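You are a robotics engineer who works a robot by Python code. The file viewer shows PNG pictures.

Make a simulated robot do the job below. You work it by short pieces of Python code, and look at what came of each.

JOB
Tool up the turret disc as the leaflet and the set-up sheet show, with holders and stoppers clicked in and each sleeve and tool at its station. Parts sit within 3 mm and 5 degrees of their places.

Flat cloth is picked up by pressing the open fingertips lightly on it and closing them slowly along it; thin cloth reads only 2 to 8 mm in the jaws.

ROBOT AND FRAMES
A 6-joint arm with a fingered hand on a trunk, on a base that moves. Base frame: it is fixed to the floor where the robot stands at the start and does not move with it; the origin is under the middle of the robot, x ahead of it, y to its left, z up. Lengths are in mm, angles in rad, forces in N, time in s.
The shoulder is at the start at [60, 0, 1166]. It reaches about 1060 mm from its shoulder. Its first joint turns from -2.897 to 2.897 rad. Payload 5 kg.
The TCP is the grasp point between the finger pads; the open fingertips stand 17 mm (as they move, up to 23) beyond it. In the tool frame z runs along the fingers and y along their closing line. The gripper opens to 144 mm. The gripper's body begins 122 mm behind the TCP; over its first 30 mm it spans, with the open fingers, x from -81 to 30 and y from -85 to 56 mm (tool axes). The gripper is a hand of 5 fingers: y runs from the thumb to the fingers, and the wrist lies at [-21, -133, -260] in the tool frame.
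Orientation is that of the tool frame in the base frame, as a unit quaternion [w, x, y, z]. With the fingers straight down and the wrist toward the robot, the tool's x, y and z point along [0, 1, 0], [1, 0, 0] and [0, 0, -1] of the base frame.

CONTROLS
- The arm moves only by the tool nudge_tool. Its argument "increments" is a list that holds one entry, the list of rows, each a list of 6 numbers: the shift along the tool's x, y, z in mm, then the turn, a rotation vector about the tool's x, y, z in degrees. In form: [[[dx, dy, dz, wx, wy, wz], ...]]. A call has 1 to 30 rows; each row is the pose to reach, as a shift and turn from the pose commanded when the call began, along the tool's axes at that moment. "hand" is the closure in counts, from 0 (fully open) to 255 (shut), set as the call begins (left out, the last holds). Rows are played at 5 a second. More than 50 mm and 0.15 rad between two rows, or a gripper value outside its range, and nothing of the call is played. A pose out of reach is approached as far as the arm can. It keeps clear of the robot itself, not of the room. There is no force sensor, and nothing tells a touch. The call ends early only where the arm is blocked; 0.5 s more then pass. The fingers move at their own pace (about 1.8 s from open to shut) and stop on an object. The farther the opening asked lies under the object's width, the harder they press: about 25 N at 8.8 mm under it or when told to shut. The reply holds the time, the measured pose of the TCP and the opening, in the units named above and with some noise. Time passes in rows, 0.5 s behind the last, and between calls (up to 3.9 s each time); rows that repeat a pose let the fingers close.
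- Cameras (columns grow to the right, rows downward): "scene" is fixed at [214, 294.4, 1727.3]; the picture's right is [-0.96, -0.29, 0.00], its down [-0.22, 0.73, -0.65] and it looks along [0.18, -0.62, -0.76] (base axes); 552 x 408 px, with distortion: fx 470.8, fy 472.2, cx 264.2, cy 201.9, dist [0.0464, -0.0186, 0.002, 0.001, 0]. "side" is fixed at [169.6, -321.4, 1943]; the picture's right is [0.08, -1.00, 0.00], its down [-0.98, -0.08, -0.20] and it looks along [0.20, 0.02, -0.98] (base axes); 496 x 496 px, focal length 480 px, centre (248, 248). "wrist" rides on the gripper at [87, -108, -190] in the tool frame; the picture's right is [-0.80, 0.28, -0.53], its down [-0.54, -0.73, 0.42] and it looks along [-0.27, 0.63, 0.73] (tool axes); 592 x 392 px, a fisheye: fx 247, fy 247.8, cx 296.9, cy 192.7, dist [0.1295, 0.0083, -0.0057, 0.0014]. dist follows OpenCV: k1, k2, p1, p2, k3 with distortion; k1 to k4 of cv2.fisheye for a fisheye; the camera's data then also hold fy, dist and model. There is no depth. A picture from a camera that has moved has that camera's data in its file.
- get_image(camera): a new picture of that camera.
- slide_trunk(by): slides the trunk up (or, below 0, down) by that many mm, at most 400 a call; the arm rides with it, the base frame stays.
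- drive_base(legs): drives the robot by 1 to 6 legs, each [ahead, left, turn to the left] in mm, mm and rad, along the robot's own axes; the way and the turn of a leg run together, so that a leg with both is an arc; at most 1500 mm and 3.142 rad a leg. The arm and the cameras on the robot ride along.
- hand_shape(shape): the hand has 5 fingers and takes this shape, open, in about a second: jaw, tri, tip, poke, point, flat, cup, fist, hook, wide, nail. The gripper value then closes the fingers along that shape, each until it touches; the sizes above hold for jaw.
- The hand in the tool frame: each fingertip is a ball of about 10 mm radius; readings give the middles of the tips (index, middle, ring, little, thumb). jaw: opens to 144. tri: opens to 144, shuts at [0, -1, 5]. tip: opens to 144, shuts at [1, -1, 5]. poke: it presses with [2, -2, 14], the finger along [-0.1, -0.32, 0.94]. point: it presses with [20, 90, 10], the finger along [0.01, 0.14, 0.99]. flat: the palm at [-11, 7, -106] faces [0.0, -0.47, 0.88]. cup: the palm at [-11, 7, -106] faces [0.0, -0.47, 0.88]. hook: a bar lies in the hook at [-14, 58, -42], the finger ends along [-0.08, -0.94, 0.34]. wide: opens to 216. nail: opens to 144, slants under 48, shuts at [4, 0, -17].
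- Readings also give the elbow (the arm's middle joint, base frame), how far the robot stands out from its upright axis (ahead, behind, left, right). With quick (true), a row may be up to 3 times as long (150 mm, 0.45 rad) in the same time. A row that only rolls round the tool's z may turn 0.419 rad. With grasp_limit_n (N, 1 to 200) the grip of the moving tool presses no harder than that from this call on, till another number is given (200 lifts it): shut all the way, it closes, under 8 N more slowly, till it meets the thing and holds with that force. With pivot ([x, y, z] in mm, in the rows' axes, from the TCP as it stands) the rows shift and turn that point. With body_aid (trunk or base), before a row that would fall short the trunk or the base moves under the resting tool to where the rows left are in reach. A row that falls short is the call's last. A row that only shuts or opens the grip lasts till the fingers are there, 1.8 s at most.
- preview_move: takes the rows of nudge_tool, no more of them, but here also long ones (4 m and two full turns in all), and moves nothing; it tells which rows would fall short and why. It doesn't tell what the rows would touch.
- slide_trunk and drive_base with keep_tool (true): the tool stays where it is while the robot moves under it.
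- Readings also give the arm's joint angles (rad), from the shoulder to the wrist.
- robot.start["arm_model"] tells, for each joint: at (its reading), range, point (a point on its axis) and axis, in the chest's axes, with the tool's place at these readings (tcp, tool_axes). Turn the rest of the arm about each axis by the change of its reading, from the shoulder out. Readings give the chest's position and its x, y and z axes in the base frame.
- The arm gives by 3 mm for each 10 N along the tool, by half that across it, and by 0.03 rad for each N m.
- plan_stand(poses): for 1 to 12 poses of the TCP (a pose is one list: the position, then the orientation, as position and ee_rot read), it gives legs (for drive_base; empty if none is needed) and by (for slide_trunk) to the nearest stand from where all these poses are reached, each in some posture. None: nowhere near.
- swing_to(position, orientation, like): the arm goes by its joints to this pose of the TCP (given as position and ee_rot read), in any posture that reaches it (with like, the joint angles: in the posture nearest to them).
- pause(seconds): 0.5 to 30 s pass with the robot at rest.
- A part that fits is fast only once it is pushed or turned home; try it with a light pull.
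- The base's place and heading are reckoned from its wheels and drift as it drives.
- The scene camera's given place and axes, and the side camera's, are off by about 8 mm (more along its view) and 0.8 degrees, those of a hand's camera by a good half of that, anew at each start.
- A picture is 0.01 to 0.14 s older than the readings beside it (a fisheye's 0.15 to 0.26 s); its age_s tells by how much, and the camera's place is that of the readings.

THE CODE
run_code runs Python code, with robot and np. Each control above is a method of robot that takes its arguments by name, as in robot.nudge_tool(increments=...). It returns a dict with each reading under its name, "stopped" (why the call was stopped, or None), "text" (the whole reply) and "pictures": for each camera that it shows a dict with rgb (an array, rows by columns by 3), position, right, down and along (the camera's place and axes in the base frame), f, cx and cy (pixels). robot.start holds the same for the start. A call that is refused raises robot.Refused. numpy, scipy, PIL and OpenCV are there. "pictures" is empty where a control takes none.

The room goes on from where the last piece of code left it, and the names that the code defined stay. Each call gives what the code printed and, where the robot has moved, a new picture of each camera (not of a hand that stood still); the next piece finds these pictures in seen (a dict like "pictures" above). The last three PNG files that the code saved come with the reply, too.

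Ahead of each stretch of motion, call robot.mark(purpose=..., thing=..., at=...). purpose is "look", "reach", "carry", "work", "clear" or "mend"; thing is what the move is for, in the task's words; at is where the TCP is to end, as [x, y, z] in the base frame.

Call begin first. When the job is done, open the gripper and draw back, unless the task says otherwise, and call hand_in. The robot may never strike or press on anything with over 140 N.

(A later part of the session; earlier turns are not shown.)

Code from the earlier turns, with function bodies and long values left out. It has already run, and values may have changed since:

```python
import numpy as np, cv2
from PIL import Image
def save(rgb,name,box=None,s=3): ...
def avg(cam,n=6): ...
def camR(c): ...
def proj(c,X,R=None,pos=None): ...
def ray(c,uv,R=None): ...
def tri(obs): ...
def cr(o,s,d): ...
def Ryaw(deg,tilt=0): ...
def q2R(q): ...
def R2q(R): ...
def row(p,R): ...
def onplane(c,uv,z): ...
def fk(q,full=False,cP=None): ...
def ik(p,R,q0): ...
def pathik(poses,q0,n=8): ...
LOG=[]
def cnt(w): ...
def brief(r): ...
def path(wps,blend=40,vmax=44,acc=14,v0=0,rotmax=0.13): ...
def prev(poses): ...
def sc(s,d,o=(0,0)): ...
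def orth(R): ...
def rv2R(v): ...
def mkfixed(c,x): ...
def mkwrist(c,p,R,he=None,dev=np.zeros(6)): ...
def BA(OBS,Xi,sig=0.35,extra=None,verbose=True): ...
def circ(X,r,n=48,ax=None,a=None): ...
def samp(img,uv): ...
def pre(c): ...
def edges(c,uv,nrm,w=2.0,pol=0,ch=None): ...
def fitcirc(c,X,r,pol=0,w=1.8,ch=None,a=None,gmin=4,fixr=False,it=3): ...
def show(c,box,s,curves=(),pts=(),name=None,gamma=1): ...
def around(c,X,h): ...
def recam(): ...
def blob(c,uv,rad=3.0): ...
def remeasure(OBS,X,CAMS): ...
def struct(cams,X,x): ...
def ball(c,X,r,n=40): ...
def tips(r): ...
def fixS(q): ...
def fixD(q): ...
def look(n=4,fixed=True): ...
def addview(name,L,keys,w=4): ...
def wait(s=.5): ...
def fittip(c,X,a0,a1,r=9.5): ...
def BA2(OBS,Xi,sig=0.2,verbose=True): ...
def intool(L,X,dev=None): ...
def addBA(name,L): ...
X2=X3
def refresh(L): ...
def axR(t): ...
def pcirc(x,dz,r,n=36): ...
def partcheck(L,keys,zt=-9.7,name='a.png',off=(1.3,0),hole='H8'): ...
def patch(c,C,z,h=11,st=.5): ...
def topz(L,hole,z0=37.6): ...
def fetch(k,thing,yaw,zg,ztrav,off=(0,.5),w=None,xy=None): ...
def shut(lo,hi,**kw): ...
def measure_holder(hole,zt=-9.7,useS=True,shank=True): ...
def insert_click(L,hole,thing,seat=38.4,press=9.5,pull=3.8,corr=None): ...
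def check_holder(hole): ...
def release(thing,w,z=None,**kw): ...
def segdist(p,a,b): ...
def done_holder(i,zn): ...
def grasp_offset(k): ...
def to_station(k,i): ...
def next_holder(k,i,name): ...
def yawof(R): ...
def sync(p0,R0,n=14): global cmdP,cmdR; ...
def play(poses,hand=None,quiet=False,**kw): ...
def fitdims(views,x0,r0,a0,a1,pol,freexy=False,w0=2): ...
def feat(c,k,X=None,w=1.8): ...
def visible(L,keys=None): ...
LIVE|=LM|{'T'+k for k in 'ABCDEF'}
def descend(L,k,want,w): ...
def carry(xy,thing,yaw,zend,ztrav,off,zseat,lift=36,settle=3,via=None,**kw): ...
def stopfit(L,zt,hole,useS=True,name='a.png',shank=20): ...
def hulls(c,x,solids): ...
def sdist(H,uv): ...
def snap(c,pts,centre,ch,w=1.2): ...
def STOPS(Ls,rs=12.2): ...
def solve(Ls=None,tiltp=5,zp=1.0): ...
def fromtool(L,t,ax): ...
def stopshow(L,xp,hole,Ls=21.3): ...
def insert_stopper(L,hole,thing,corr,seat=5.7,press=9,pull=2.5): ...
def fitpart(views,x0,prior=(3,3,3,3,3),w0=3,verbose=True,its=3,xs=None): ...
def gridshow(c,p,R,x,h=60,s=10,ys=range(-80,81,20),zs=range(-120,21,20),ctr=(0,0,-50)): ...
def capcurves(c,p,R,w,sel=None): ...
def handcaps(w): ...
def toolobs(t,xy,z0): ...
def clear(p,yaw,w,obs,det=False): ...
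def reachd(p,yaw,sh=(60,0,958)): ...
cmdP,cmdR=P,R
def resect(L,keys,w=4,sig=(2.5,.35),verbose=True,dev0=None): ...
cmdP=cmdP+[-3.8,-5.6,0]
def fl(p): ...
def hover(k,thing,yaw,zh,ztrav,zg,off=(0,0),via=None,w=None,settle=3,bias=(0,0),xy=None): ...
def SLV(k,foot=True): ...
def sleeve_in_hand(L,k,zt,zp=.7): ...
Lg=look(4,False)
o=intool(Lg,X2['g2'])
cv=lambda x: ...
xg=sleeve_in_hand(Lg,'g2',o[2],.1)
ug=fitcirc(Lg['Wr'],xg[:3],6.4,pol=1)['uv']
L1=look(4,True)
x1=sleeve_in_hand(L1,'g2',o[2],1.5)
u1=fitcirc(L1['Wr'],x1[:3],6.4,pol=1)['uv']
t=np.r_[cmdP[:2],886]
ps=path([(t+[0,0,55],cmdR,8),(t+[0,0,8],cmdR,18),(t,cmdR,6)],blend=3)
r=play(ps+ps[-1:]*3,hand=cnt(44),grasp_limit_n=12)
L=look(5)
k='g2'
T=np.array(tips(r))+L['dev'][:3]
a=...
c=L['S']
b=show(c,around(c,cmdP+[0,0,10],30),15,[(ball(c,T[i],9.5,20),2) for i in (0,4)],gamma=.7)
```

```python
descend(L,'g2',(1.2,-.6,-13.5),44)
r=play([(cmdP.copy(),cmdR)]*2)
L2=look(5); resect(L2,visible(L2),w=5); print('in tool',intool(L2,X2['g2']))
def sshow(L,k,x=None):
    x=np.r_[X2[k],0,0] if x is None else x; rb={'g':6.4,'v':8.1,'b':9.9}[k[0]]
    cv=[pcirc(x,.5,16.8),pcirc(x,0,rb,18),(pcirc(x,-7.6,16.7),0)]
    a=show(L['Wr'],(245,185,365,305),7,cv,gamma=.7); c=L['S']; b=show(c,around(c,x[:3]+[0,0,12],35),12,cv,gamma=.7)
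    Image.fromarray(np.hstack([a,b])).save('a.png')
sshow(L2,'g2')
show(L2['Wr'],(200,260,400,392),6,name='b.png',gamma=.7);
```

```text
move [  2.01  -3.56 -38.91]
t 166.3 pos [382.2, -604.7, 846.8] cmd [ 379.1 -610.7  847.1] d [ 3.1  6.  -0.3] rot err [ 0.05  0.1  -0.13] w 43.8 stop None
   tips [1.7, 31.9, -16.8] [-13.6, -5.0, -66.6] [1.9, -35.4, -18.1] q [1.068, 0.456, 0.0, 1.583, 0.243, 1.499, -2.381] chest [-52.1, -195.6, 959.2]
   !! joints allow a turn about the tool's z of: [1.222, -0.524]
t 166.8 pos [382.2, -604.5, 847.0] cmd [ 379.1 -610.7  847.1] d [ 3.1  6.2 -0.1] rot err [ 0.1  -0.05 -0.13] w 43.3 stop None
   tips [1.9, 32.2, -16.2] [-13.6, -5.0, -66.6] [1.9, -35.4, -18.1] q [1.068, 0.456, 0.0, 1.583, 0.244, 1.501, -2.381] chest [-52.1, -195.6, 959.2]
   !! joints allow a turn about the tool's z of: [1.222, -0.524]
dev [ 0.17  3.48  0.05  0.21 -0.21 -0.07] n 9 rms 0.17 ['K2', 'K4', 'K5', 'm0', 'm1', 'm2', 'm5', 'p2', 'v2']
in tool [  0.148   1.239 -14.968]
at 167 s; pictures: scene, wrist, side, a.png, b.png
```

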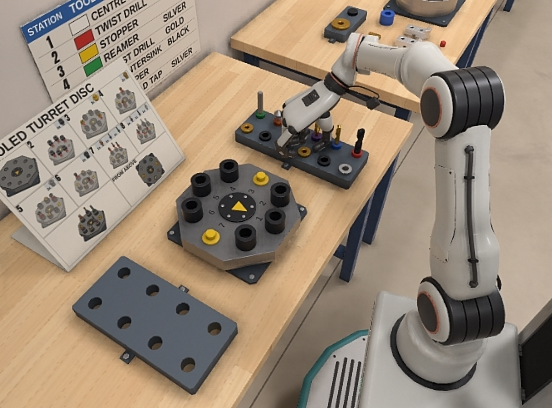

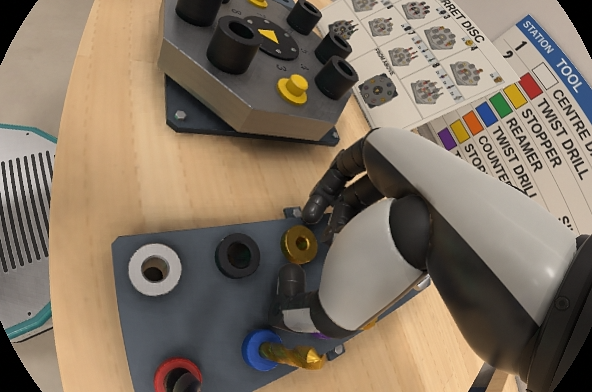

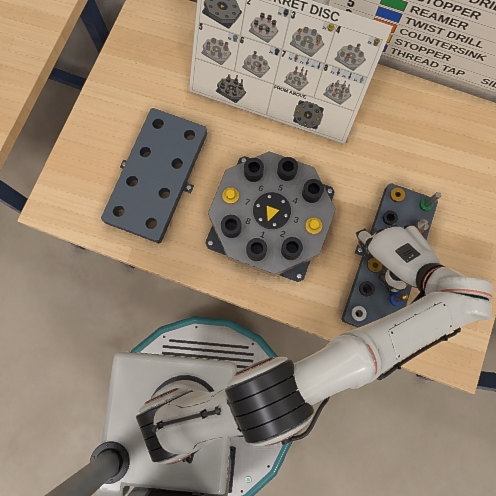

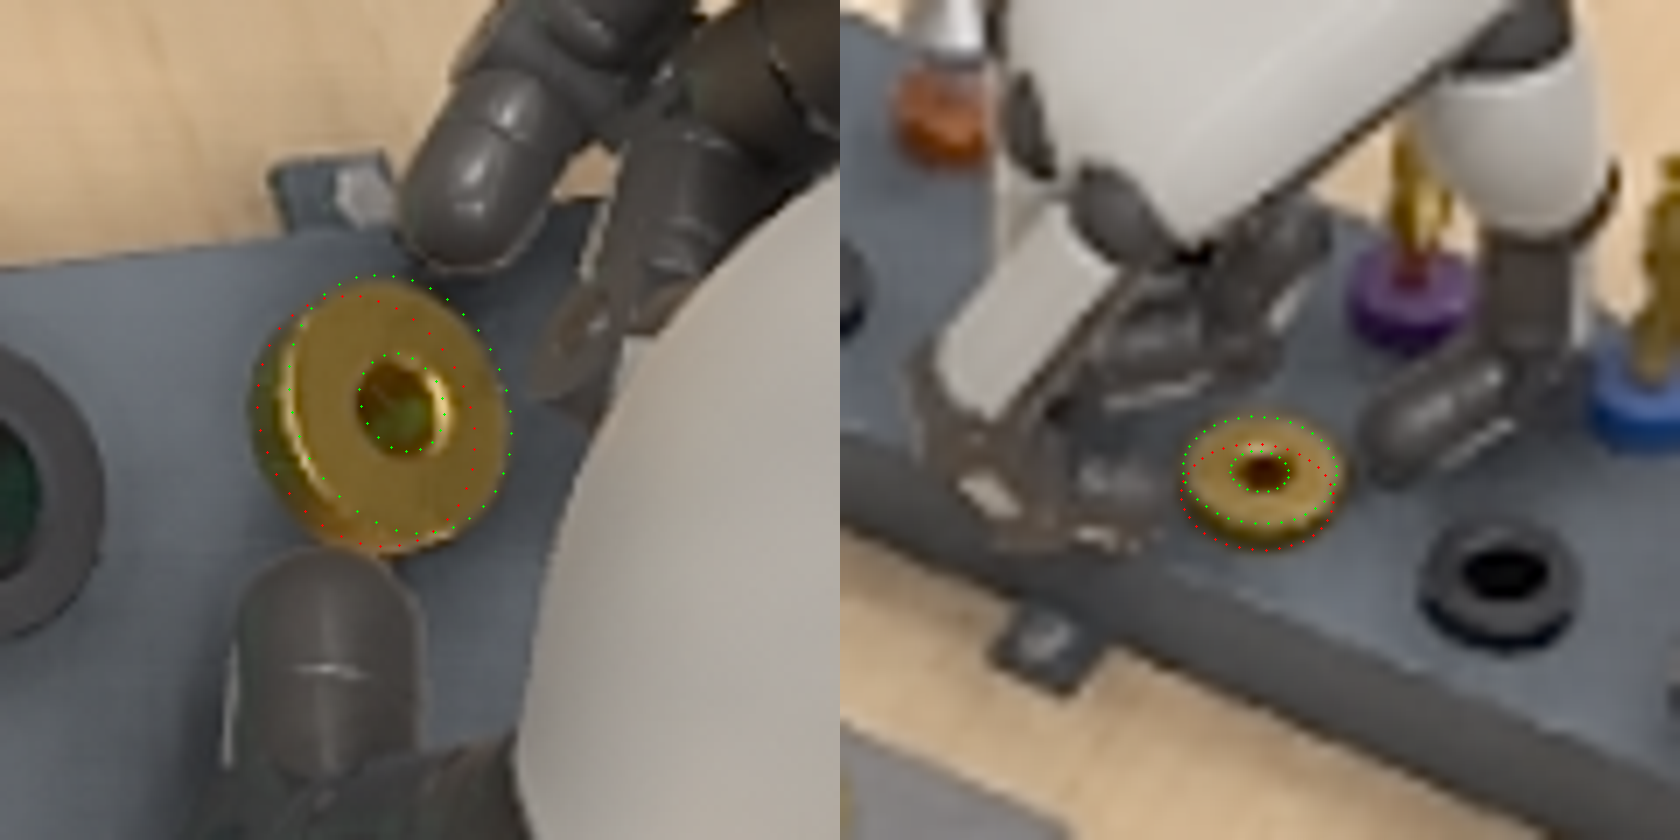

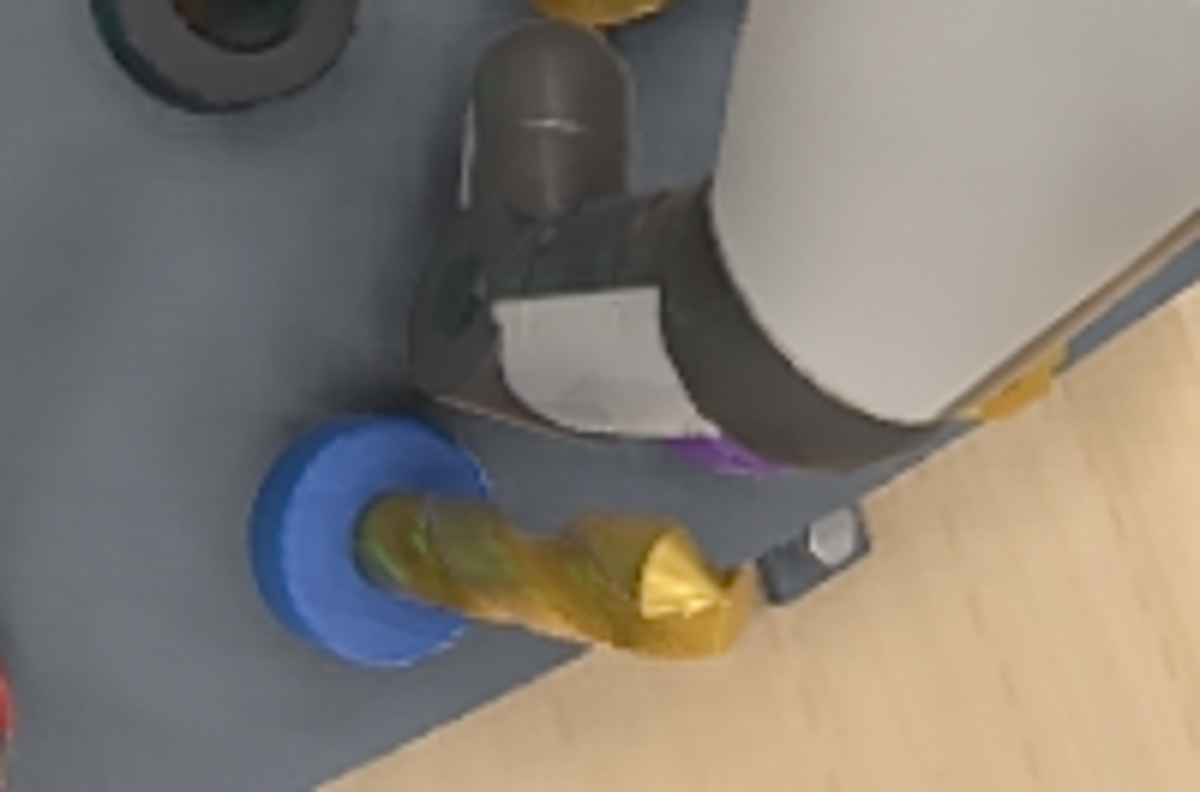

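```python
t=cmdP+cmdR@np.array([-.6,.8,4])
r=play([(t,cmdR)]*3)
L2=look(5); resect(L2,visible(L2),w=5); print('in tool',intool(L2,X2['g2']))
sshow(L2,'g2')
```

```text
t 167.9 pos [382.2, -604.4, 846.5] cmd [ 380.1 -610.7  843.1] d [2.1 6.3 3.4] rot err [ 0.35 -0.31  0.08] w 42.2 stop None
   tips [2.4, 30.4, -17.0] [-13.6, -5.0, -66.6] [1.3, -33.3, -17.7] q [1.068, 0.461, 0.0, 1.581, 0.248, 1.503, -2.384] chest [-52.4, -195.3, 959.2]
   !! joints allow a turn about the tool's z of: [1.222, -0.524]
dev [ 0.58  4.1   3.26  0.45 -0.39  0.04] n 9 rms 0.15 ['K2', 'K4', 'K5', 'm0', 'm1', 'm2', 'm5', 'p2', 'v2']
in tool [  0.499  -0.17  -15.765]
at 168 s; pictures: scene, wrist, side, a.png
```

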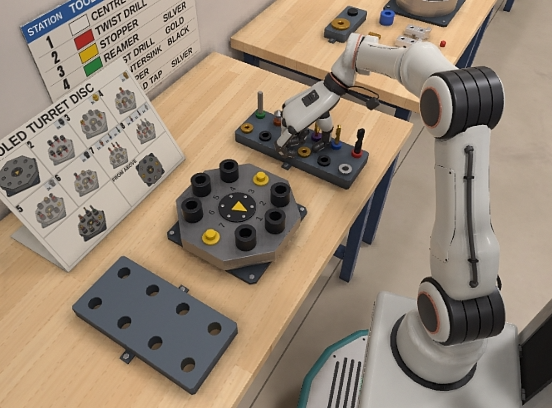

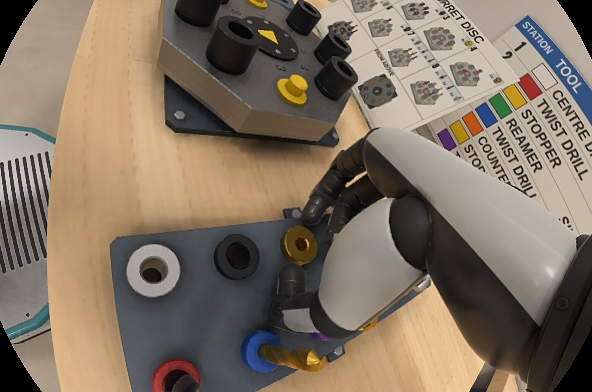

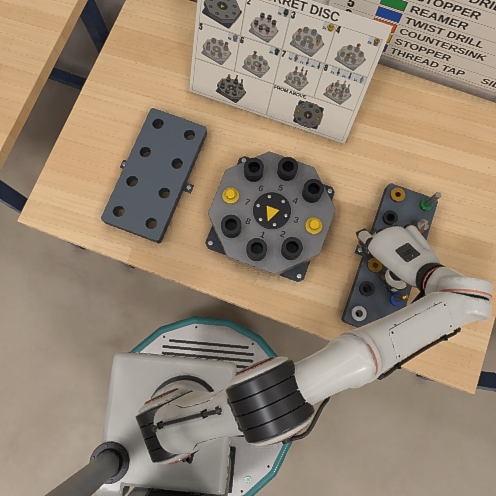

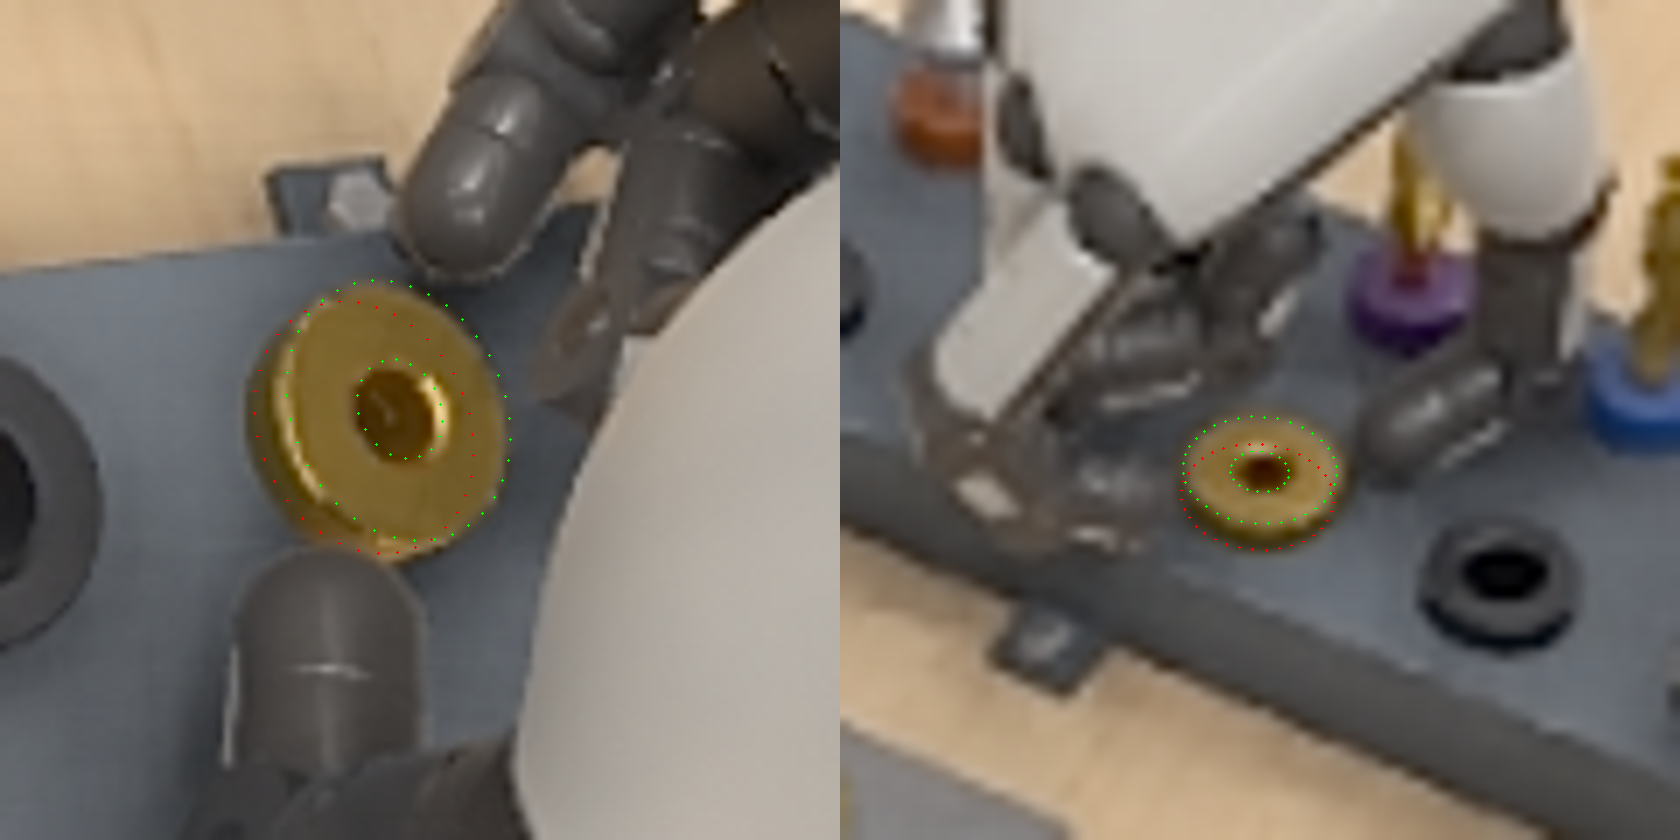

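```python
t=cmdP+[0,0,1.7]
r=play([(t,cmdR)]*6,hand=255,grasp_limit_n=6)
Lg=look(4,True); LIVE.discard('g2'); resect(Lg,visible(Lg)); o=intool(Lg,X2['g2']); print('grasp: in tool',o)
xg=sleeve_in_hand(Lg,'g2',o[2],.7)
sshow(Lg,'g2',xg)
```

```text
t 169.6 pos [383.8, -605.3, 846.4] cmd [ 380.1 -610.7  844.8] d [3.7 5.4 1.6] rot err [ 0.05  0.1  -0.18] w 29.9 stop None
   tips [2.5, 23.9, -17.2] [-12.1, -6.0, -77.9] [2.0, -26.8, -17.4] q [1.065, 0.459, 0.0, 1.581, 0.244, 1.497, -2.377] chest [-52.1, -195.6, 959.2]
   !! joints allow a turn about the tool's z of: [1.222, -0.524]
dev [ 1.36  3.8   1.7   0.17 -0.17 -0.05] n 9 rms 0.17 ['K2', 'K4', 'K5', 'm0', 'm1', 'm2', 'm5', 'p2', 'v2']
grasp: in tool [  1.174  -0.731 -15.621]
part [ 379.83 -606.39  862.27   -1.05   -0.13] (0, 6.4) n48 0.20/0.18; (0.5, 16.8) n43 -0.07/0.28; (-7.6, 16.7) n10 -0.40/0.10;
in tool [  1.41  -0.99 -15.78]
at 170 s; pictures: scene, wrist, side, a.png
```

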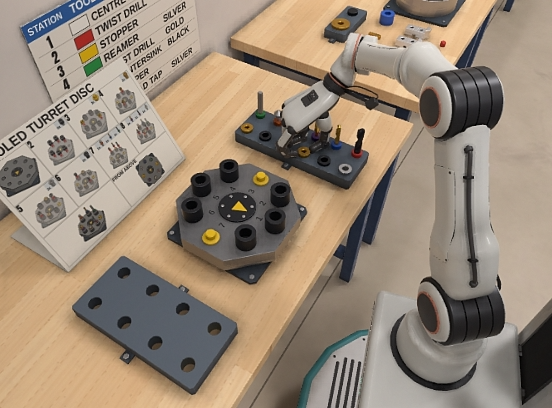

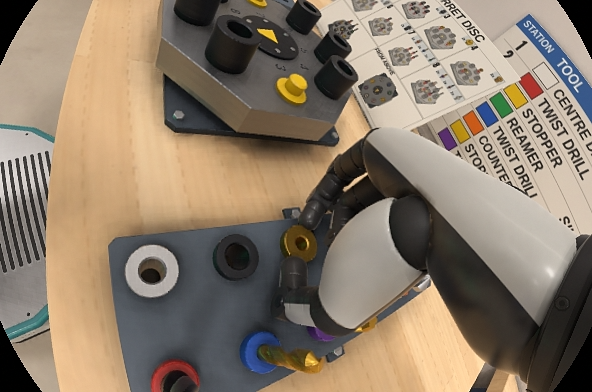

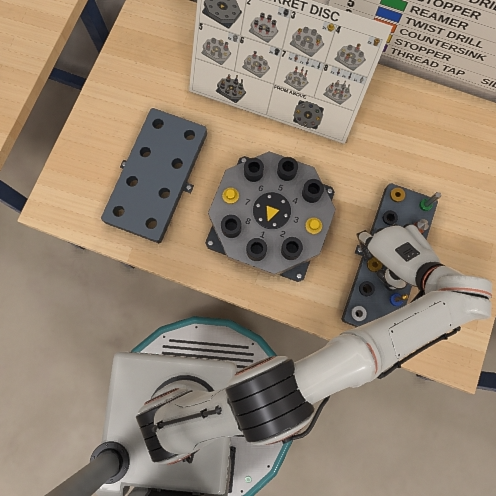

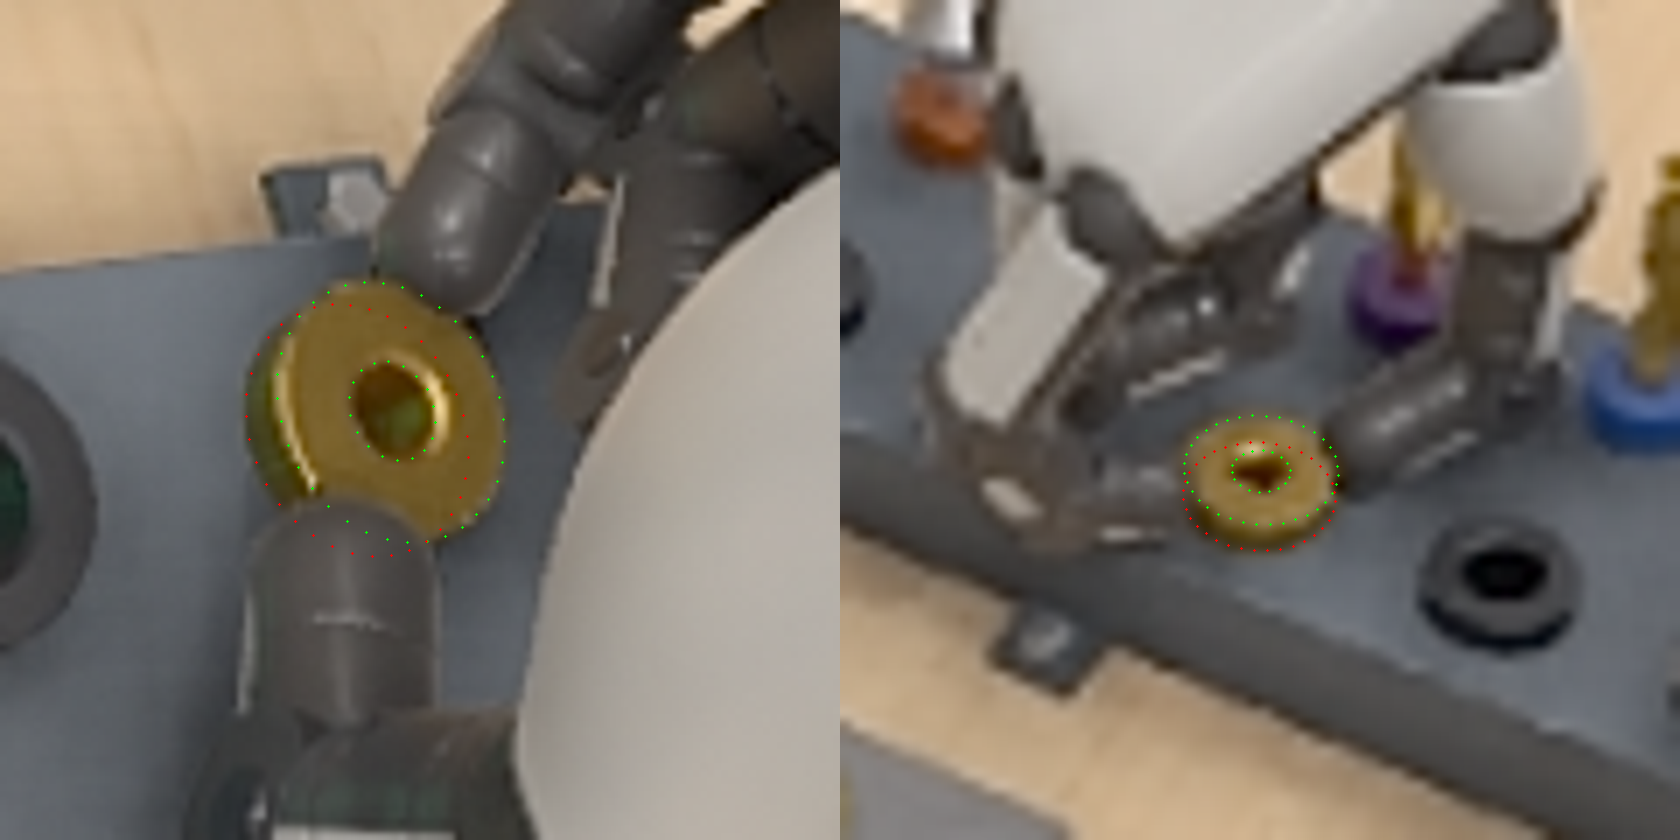

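```python
robot.mark(purpose='carry',thing='gold sleeve for station 1',at=fl(np.r_[X2['H1'][:2],914]))
ug=fitcirc(Lg['Wr'],xg[:3],6.4,pol=1)['uv']
ps=path([(cmdP+[0,0,18],cmdR,8)]); r=play(ps+ps[-1:]*3)
L1=look(4,True); resect(L1,visible(L1)); x1=sleeve_in_hand(L1,'g2',o[2],1.5); u1=fitcirc(L1['Wr'],x1[:3],6.4,pol=1)['uv']; print(ug,u1)
sshow(L1,'g2',x1)
```

```text
t 171.3 pos [383.1, -603.7, 863.2] cmd [ 380.1 -610.7  862.8] d [3.  7.  0.4] rot err [-0.05  0.15 -0.18] w 3.6 stop None
   tips [5.4, 10.2, -15.2] [-11.7, -4.7, -67.4] [2.8, -14.2, -18.1] q [1.065, 0.442, 0.0, 1.56, 0.222, 1.534, -2.367] chest [-52.0, -195.7, 959.1]
   !! joints allow a turn about the tool's z of: [1.222, -0.524]
dev [ 1.02  3.33  1.22  0.09 -0.03 -0.02] n 11 rms 0.16 ['K2', 'K4', 'K5', 'K6', 'm0', 'm1', 'm2', 'm4', 'm5', 'p2', 'v2']
part [ 382.01 -609.54  879.23   -1.41   -1.27] (0, 6.4) n22 1.00/0.71; (0.5, 16.8) n29 0.03/0.72; (-7.6, 16.7) n5 0.80/0.40;
in tool [ -2.23  -0.5  -15.23]
[301.33  243.709] [304.163 246.449]
at 171 s; pictures: scene, wrist, side, a.png
```

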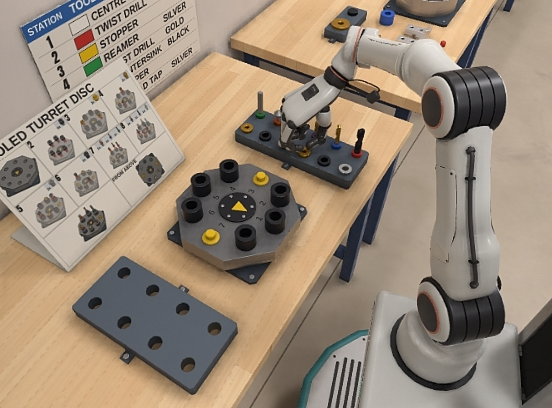

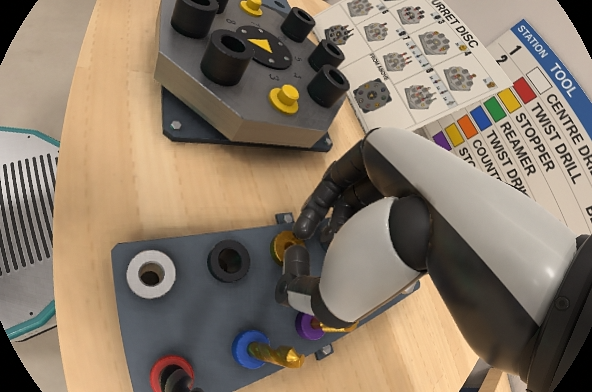

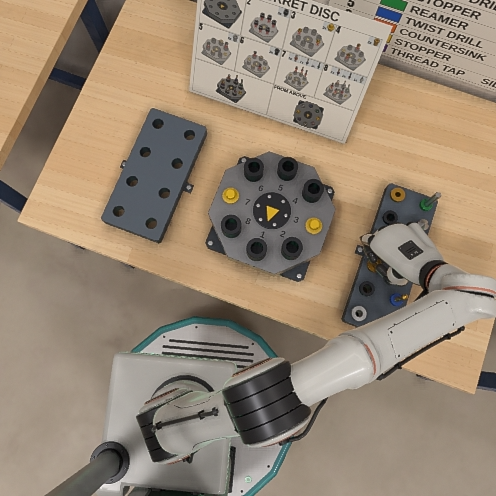

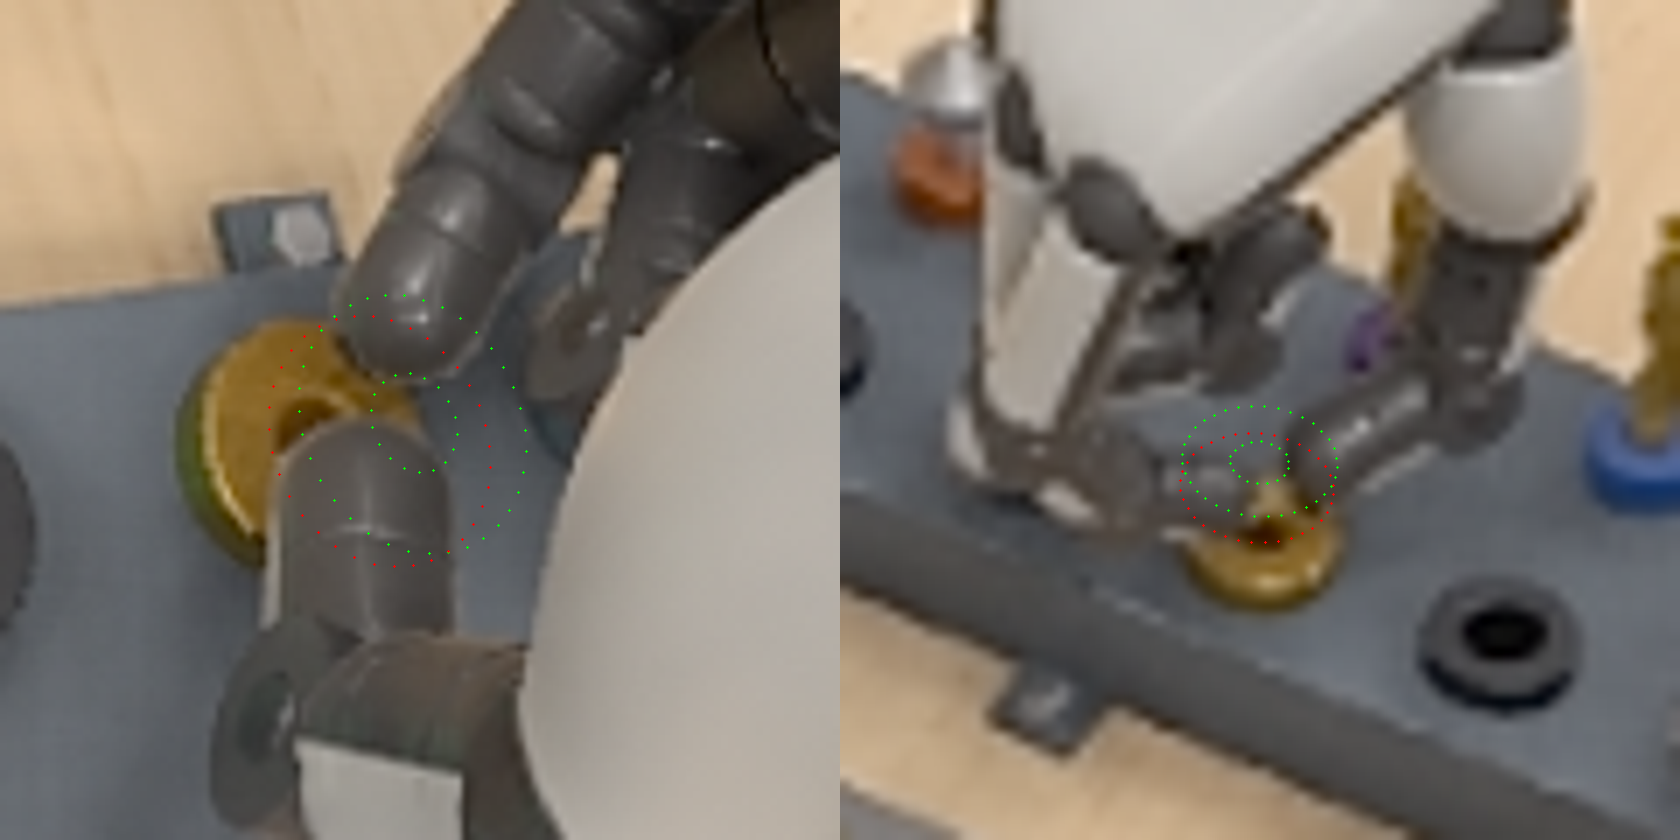

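```python
LIVE.add('g2')
robot.mark(purpose='mend',thing='first gold sleeve, new grip',at=fl(np.r_[X2['g2'][:2],867]))
ps=path([(np.r_[cmdP[:2]+[-1,1],966],cmdR)]); r=play(ps,hand=cnt(30),grasp_limit_n=200)
r=robot.hand_shape(shape='tri'); r['cmdP']=cmdP.copy(); r['cmdR']=cmdR.copy(); LOG.append(r); brief(r)
t=np.r_[X2['g2'][:2]-[1.5,3],884]
ps=path([(t+[0,0,62],cmdR,5),(t+[0,0,8],cmdR,18),(t,cmdR,6)],blend=3); r=play(ps+ps[-1:]*3,hand=cnt(46))
L=look(5); resect(L,visible(L),w=5); print('in tool',intool(L,X2['g2']))
sshow(L,'g2')
```

```text
t 173.0 pos [383.6, -604.1, 965.3] cmd [ 379.1 -609.7  966. ] d [ 4.5  5.6 -0.7] rot err [-0.05  0.15 -0.18] w 26.7 stop None
   tips [3.4, 24.7, -16.4] [-11.7, -4.7, -67.4] [3.1, -27.4, -17.8] q [1.066, 0.374, 0.0, 1.405, 0.096, 1.77, -2.327] chest [-52.0, -195.7, 959.1]
   !! joints allow a turn about the tool's z of: [3.84, -0.524]
t 173.9 pos [383.7, -604.1, 965.3] cmd [ 379.1 -609.7  966. ] d [ 4.6  5.6 -0.7] rot err [-0.05  0.15 -0.18] w 136.0 stop None
   tips [11.8, 78.3, 5.5] [-12.6, 74.9, 5.9] [-0.2, -81.9, 2.9] q [1.066, 0.374, 0.0, 1.405, 0.096, 1.77, -2.327] chest [-52.1, -195.6, 959.1]
t 176.5 pos [383.2, -603.3, 884.5] cmd [ 378.7 -609.4  884. ] d [4.5 6.1 0.5] rot err [-0.05  0.15 -0.18] w 45.7 stop None
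   tips [12.1, 32.7, 5.0] [-11.6, 32.2, 5.5] [0.6, -35.0, 3.9] q [1.065, 0.421, 0.0, 1.538, 0.197, 1.578, -2.356] chest [-52.0, -195.7, 959.1]
   !! joints allow a turn about the tool's z of: [1.222, -0.524]
dev [ 2.47  3.06  2.25 -0.13 -0.1  -0.07] n 14 rms 0.18 ['K1', 'K2', 'K4', 'K5', 'K6', 'TB', 'b2', 'm0', 'm1', 'm2', 'm4', 'm5', 'p2', 'v2']
in tool [ 0.577 -0.834 24.136]
at 177 s; pictures: scene, wrist, side, a.png
```

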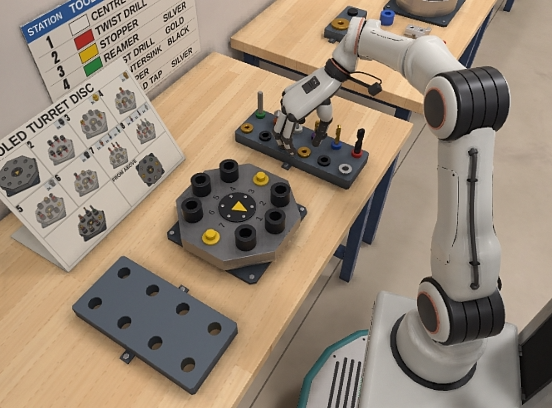

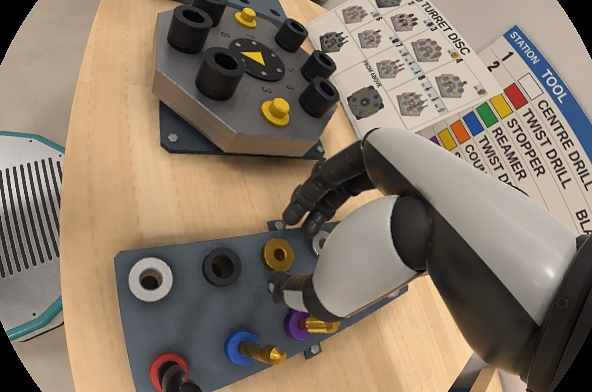

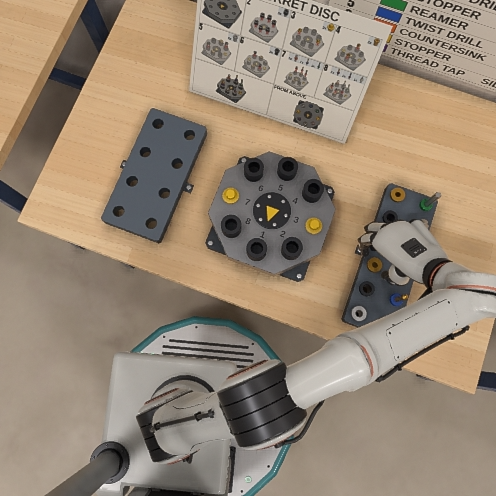

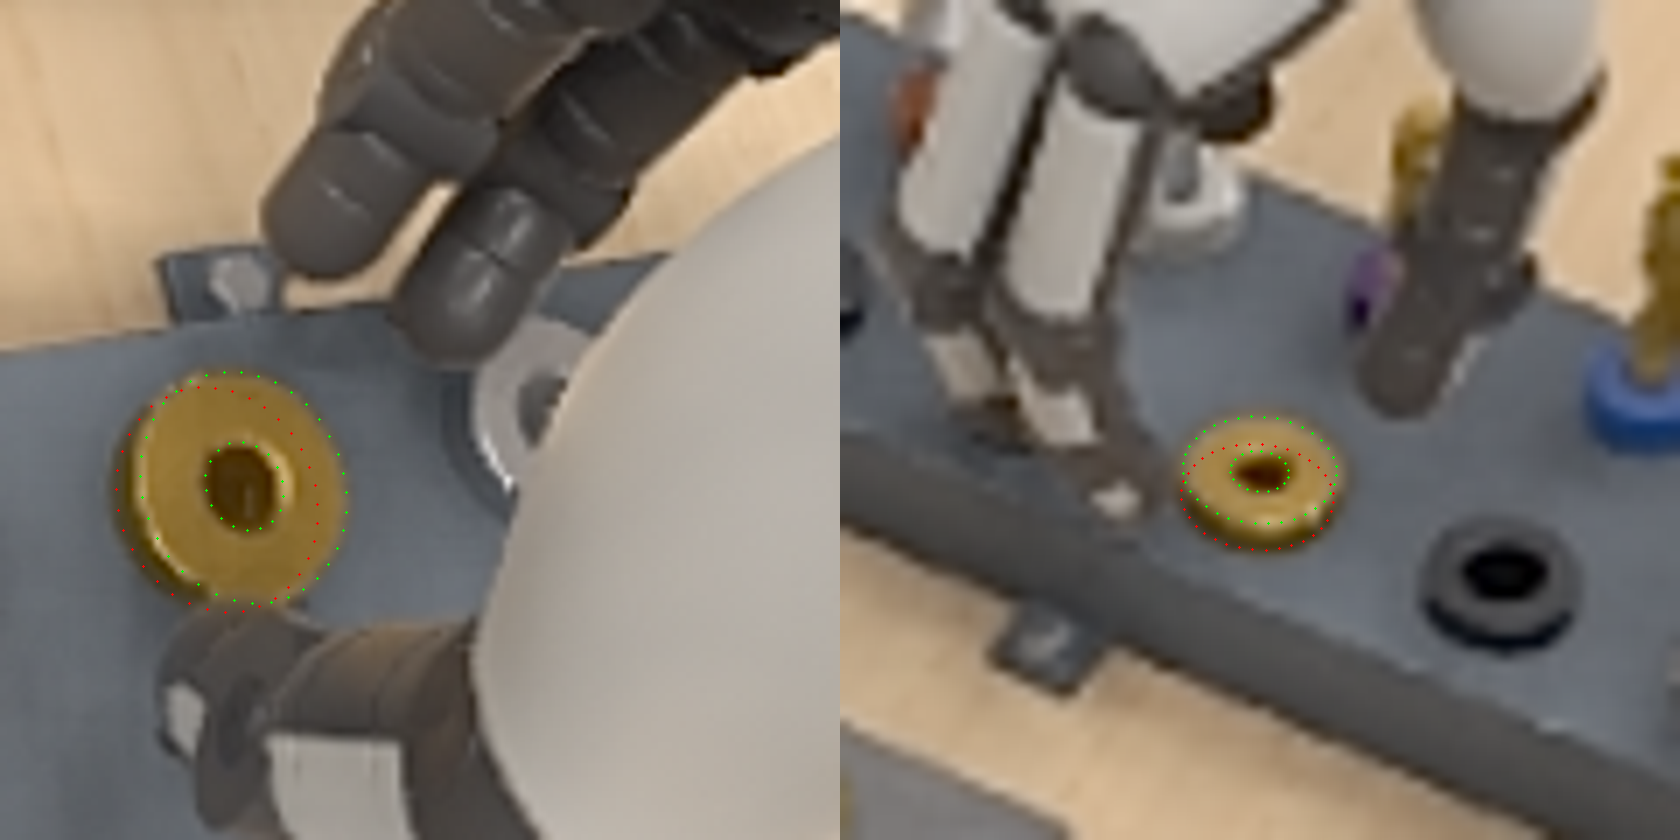

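```python
descend(L,'g2',(-.3,0.,2.5),44)
L2=look(3,False); resect(L2,visible(L2),w=5); print('in tool',intool(L2,X2['g2']))
r=play([(cmdP.copy(),cmdR)],hand=255)
Lg=look(4,True); LIVE.discard('g2'); resect(Lg,visible(Lg)); o=intool(Lg,X2['g2']); print('grasp: in tool',o)
xg=sleeve_in_hand(Lg,'g2',o[2],.7)
sshow(Lg,'g2',xg)
```

```text
move [ -1.19   0.24 -21.64]
t 177.9 pos [381.7, -603.1, 870.5] cmd [ 377.5 -609.2  862.4] d [4.2 6.1 8.1] rot err [-0.25  0.26 -0.03] w 45.5 stop None
   tips [11.1, 31.9, 4.8] [-11.9, 31.8, 4.6] [-0.2, -34.4, 4.7] q [1.063, 0.429, 0.0, 1.564, 0.215, 1.538, -2.36] chest [-52.6, -195.1, 959.4]
   !! joints allow a turn about the tool's z of: [1.222, -0.524]
dev [ 1.93  3.15  8.31 -0.18  0.14 -0.06] n 12 rms 0.16 ['K2', 'K4', 'K5', 'K6', 'b2', 'm0', 'm1', 'm2', 'm4', 'm5', 'p2', 'v2']
in tool [-0.743  0.427  8.561]
t 178.6 pos [379.5, -604.9, 871.2] cmd [ 377.5 -609.2  862.4] d [2.  4.3 8.8] rot err [-0.65  0.73 -0.18] w 34.5 stop None
   tips [13.3, 30.0, 5.8] [-12.1, 23.8, 4.9] [0.6, -32.1, 5.1] q [1.063, 0.428, 0.0, 1.56, 0.206, 1.536, -2.353] chest [-53.9, -194.1, 957.8]
   !! joints allow a turn about the tool's z of: [1.222, -0.524]
dev [ 2.49  2.88  3.88 -0.23  1.49 -0.13] n 4 rms 0.41 ['b2', 'm0', 'p2', 'v2']
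grasp: in tool [-0.26   0.194  4.122]
part [ 377.75 -605.52  861.68    0.03    2.18] (0, 6.4) n48 0.11/0.11; (0.5, 16.8) n48 0.04/0.19; (-7.6, 16.7) n10 -0.02/0.11;
in tool [ 1.87 -1.26  4.62]
at 179 s; pictures: scene, wrist, side, a.png
```

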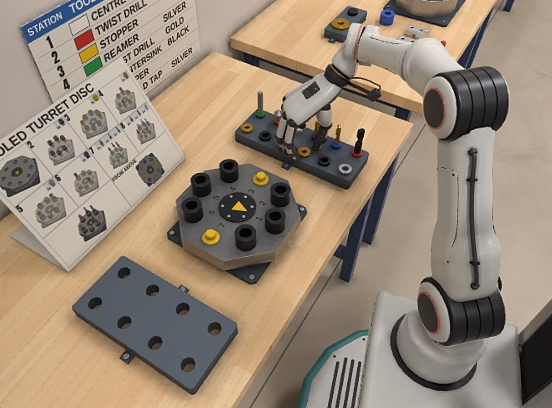

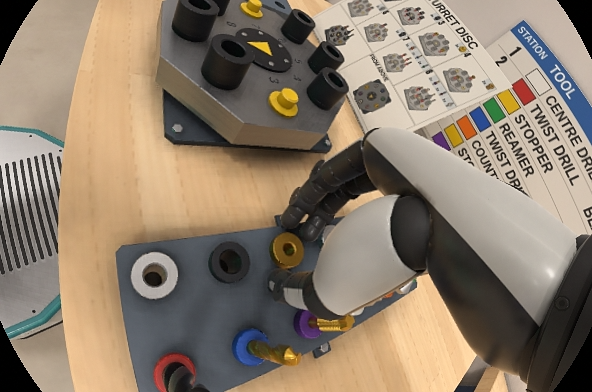

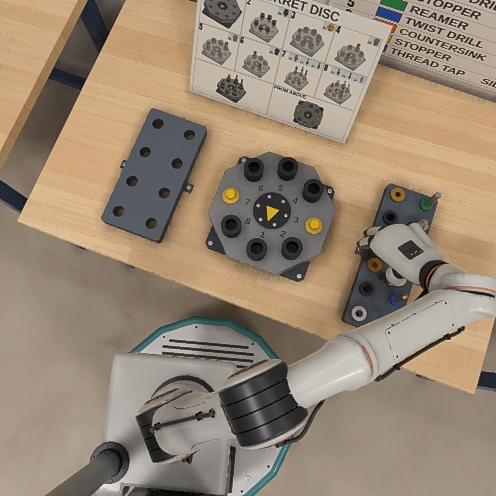

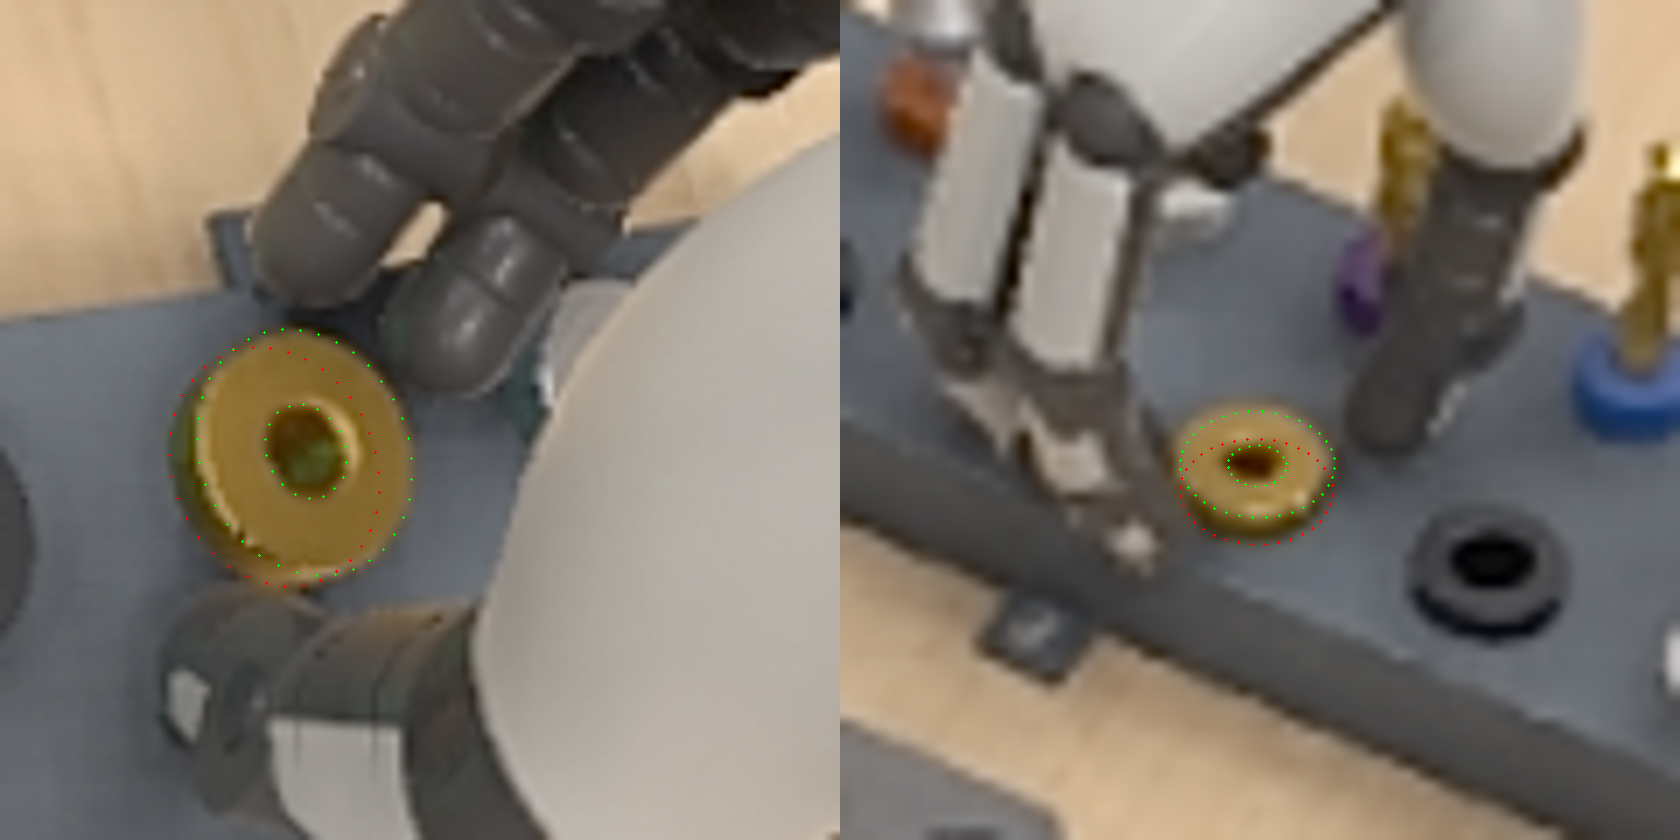

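```python
LIVE.add('g2')
robot.mark(purpose='mend',thing='first gold sleeve, new grip',at=fl(np.r_[X2['g2'][:2],846]))
r=play([(np.r_[cmdP[:2],868],cmdR)]*2,hand=cnt(48))
ps=path([(np.r_[cmdP[:2],960],cmdR)]); r=play(ps)
r=robot.hand_shape(shape='nail'); r['cmdP']=cmdP.copy(); r['cmdR']=cmdR.copy(); LOG.append(r); brief(r)
t=np.r_[X2['g2'][:2]-[1.8,3.2],866]-cmdR@np.array([1.2,-.8,0])
ps=path([(np.r_[t[:2],940],cmdR,5),(t+[0,0,8],cmdR,18),(t,cmdR,6)],blend=3); r=play(ps+ps[-1:]*3,hand=cnt(43))
L=look(5); resect(L,visible(L),w=5); print('in tool',intool(L,X2['g2']))
sshow(L,'g2')
c=L['S']; show(c,around(c,cmdP+[0,0,22],24),24,name='b.png',gamma=.55);
```

```text
t 179.5 pos [382.4, -603.7, 870.1] cmd [ 377.5 -609.2  868. ] d [4.9 5.5 2.1] rot err [-0.15  0.21 -0.03] w 54.1 stop None
   tips [12.6, 33.3, 7.1] [-11.5, 40.7, 4.6] [-0.7, -35.6, 2.5] q [1.066, 0.428, 0.0, 1.566, 0.215, 1.543, -2.367] chest [-54.0, -195.1, 958.3]
   !! joints allow a turn about the tool's z of: [1.222, -0.524]
t 181.1 pos [378.8, -605.7, 961.6] cmd [ 377.5 -609.2  960. ] d [1.3 3.5 1.6] rot err [-0.05  0.15 -0.03] w 47.5 stop None
   tips [11.4, 33.8, 6.2] [-11.6, 33.7, 5.3] [0.4, -35.5, 4.1] q [1.072, 0.372, 0.0, 1.419, 0.101, 1.759, -2.334] chest [-54.0, -195.1, 958.3]
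   !! joints allow a turn about the tool's z of: [3.84, -0.524]
t 182.0 pos [378.9, -605.6, 961.4] cmd [ 377.5 -609.2  960. ] d [1.4 3.6 1.4] rot err [ 0.11  0.2  -0.03] w 133.7 stop None
   tips [0.6, 75.6, 6.1] [-12.8, -5.1, -63.9] [-0.2, -82.2, 3.1] q [1.072, 0.372, 0.0, 1.417, 0.101, 1.759, -2.334] chest [-54.0, -195.1, 958.3]
t 185.1 pos [382.2, -603.7, 866.0] cmd [ 379.7 -610.2  866. ] d [2.5 6.5 0. ] rot err [ 0.11  0.2  -0.03] w 41.7 stop None
   tips [2.1, 31.0, -16.2] [-13.5, -5.2, -66.8] [2.3, -33.4, -17.8] q [1.065, 0.436, 0.0, 1.564, 0.222, 1.536, -2.365] chest [-53.9, -195.2, 958.3]
   !! joints allow a turn about the tool's z of: [1.222, -0.524]
dev [ 1.23  3.98  0.74 -0.01  0.07 -0.  ] n 12 rms 0.18 ['K2', 'K4', 'K5', 'K6', 'b2', 'm0', 'm1', 'm2', 'm4', 'm5', 'p2', 'v2']
in tool [ 0.232 -0.773  4.629]
at 185 s; pictures: scene, wrist, side, a.png, b.png
```

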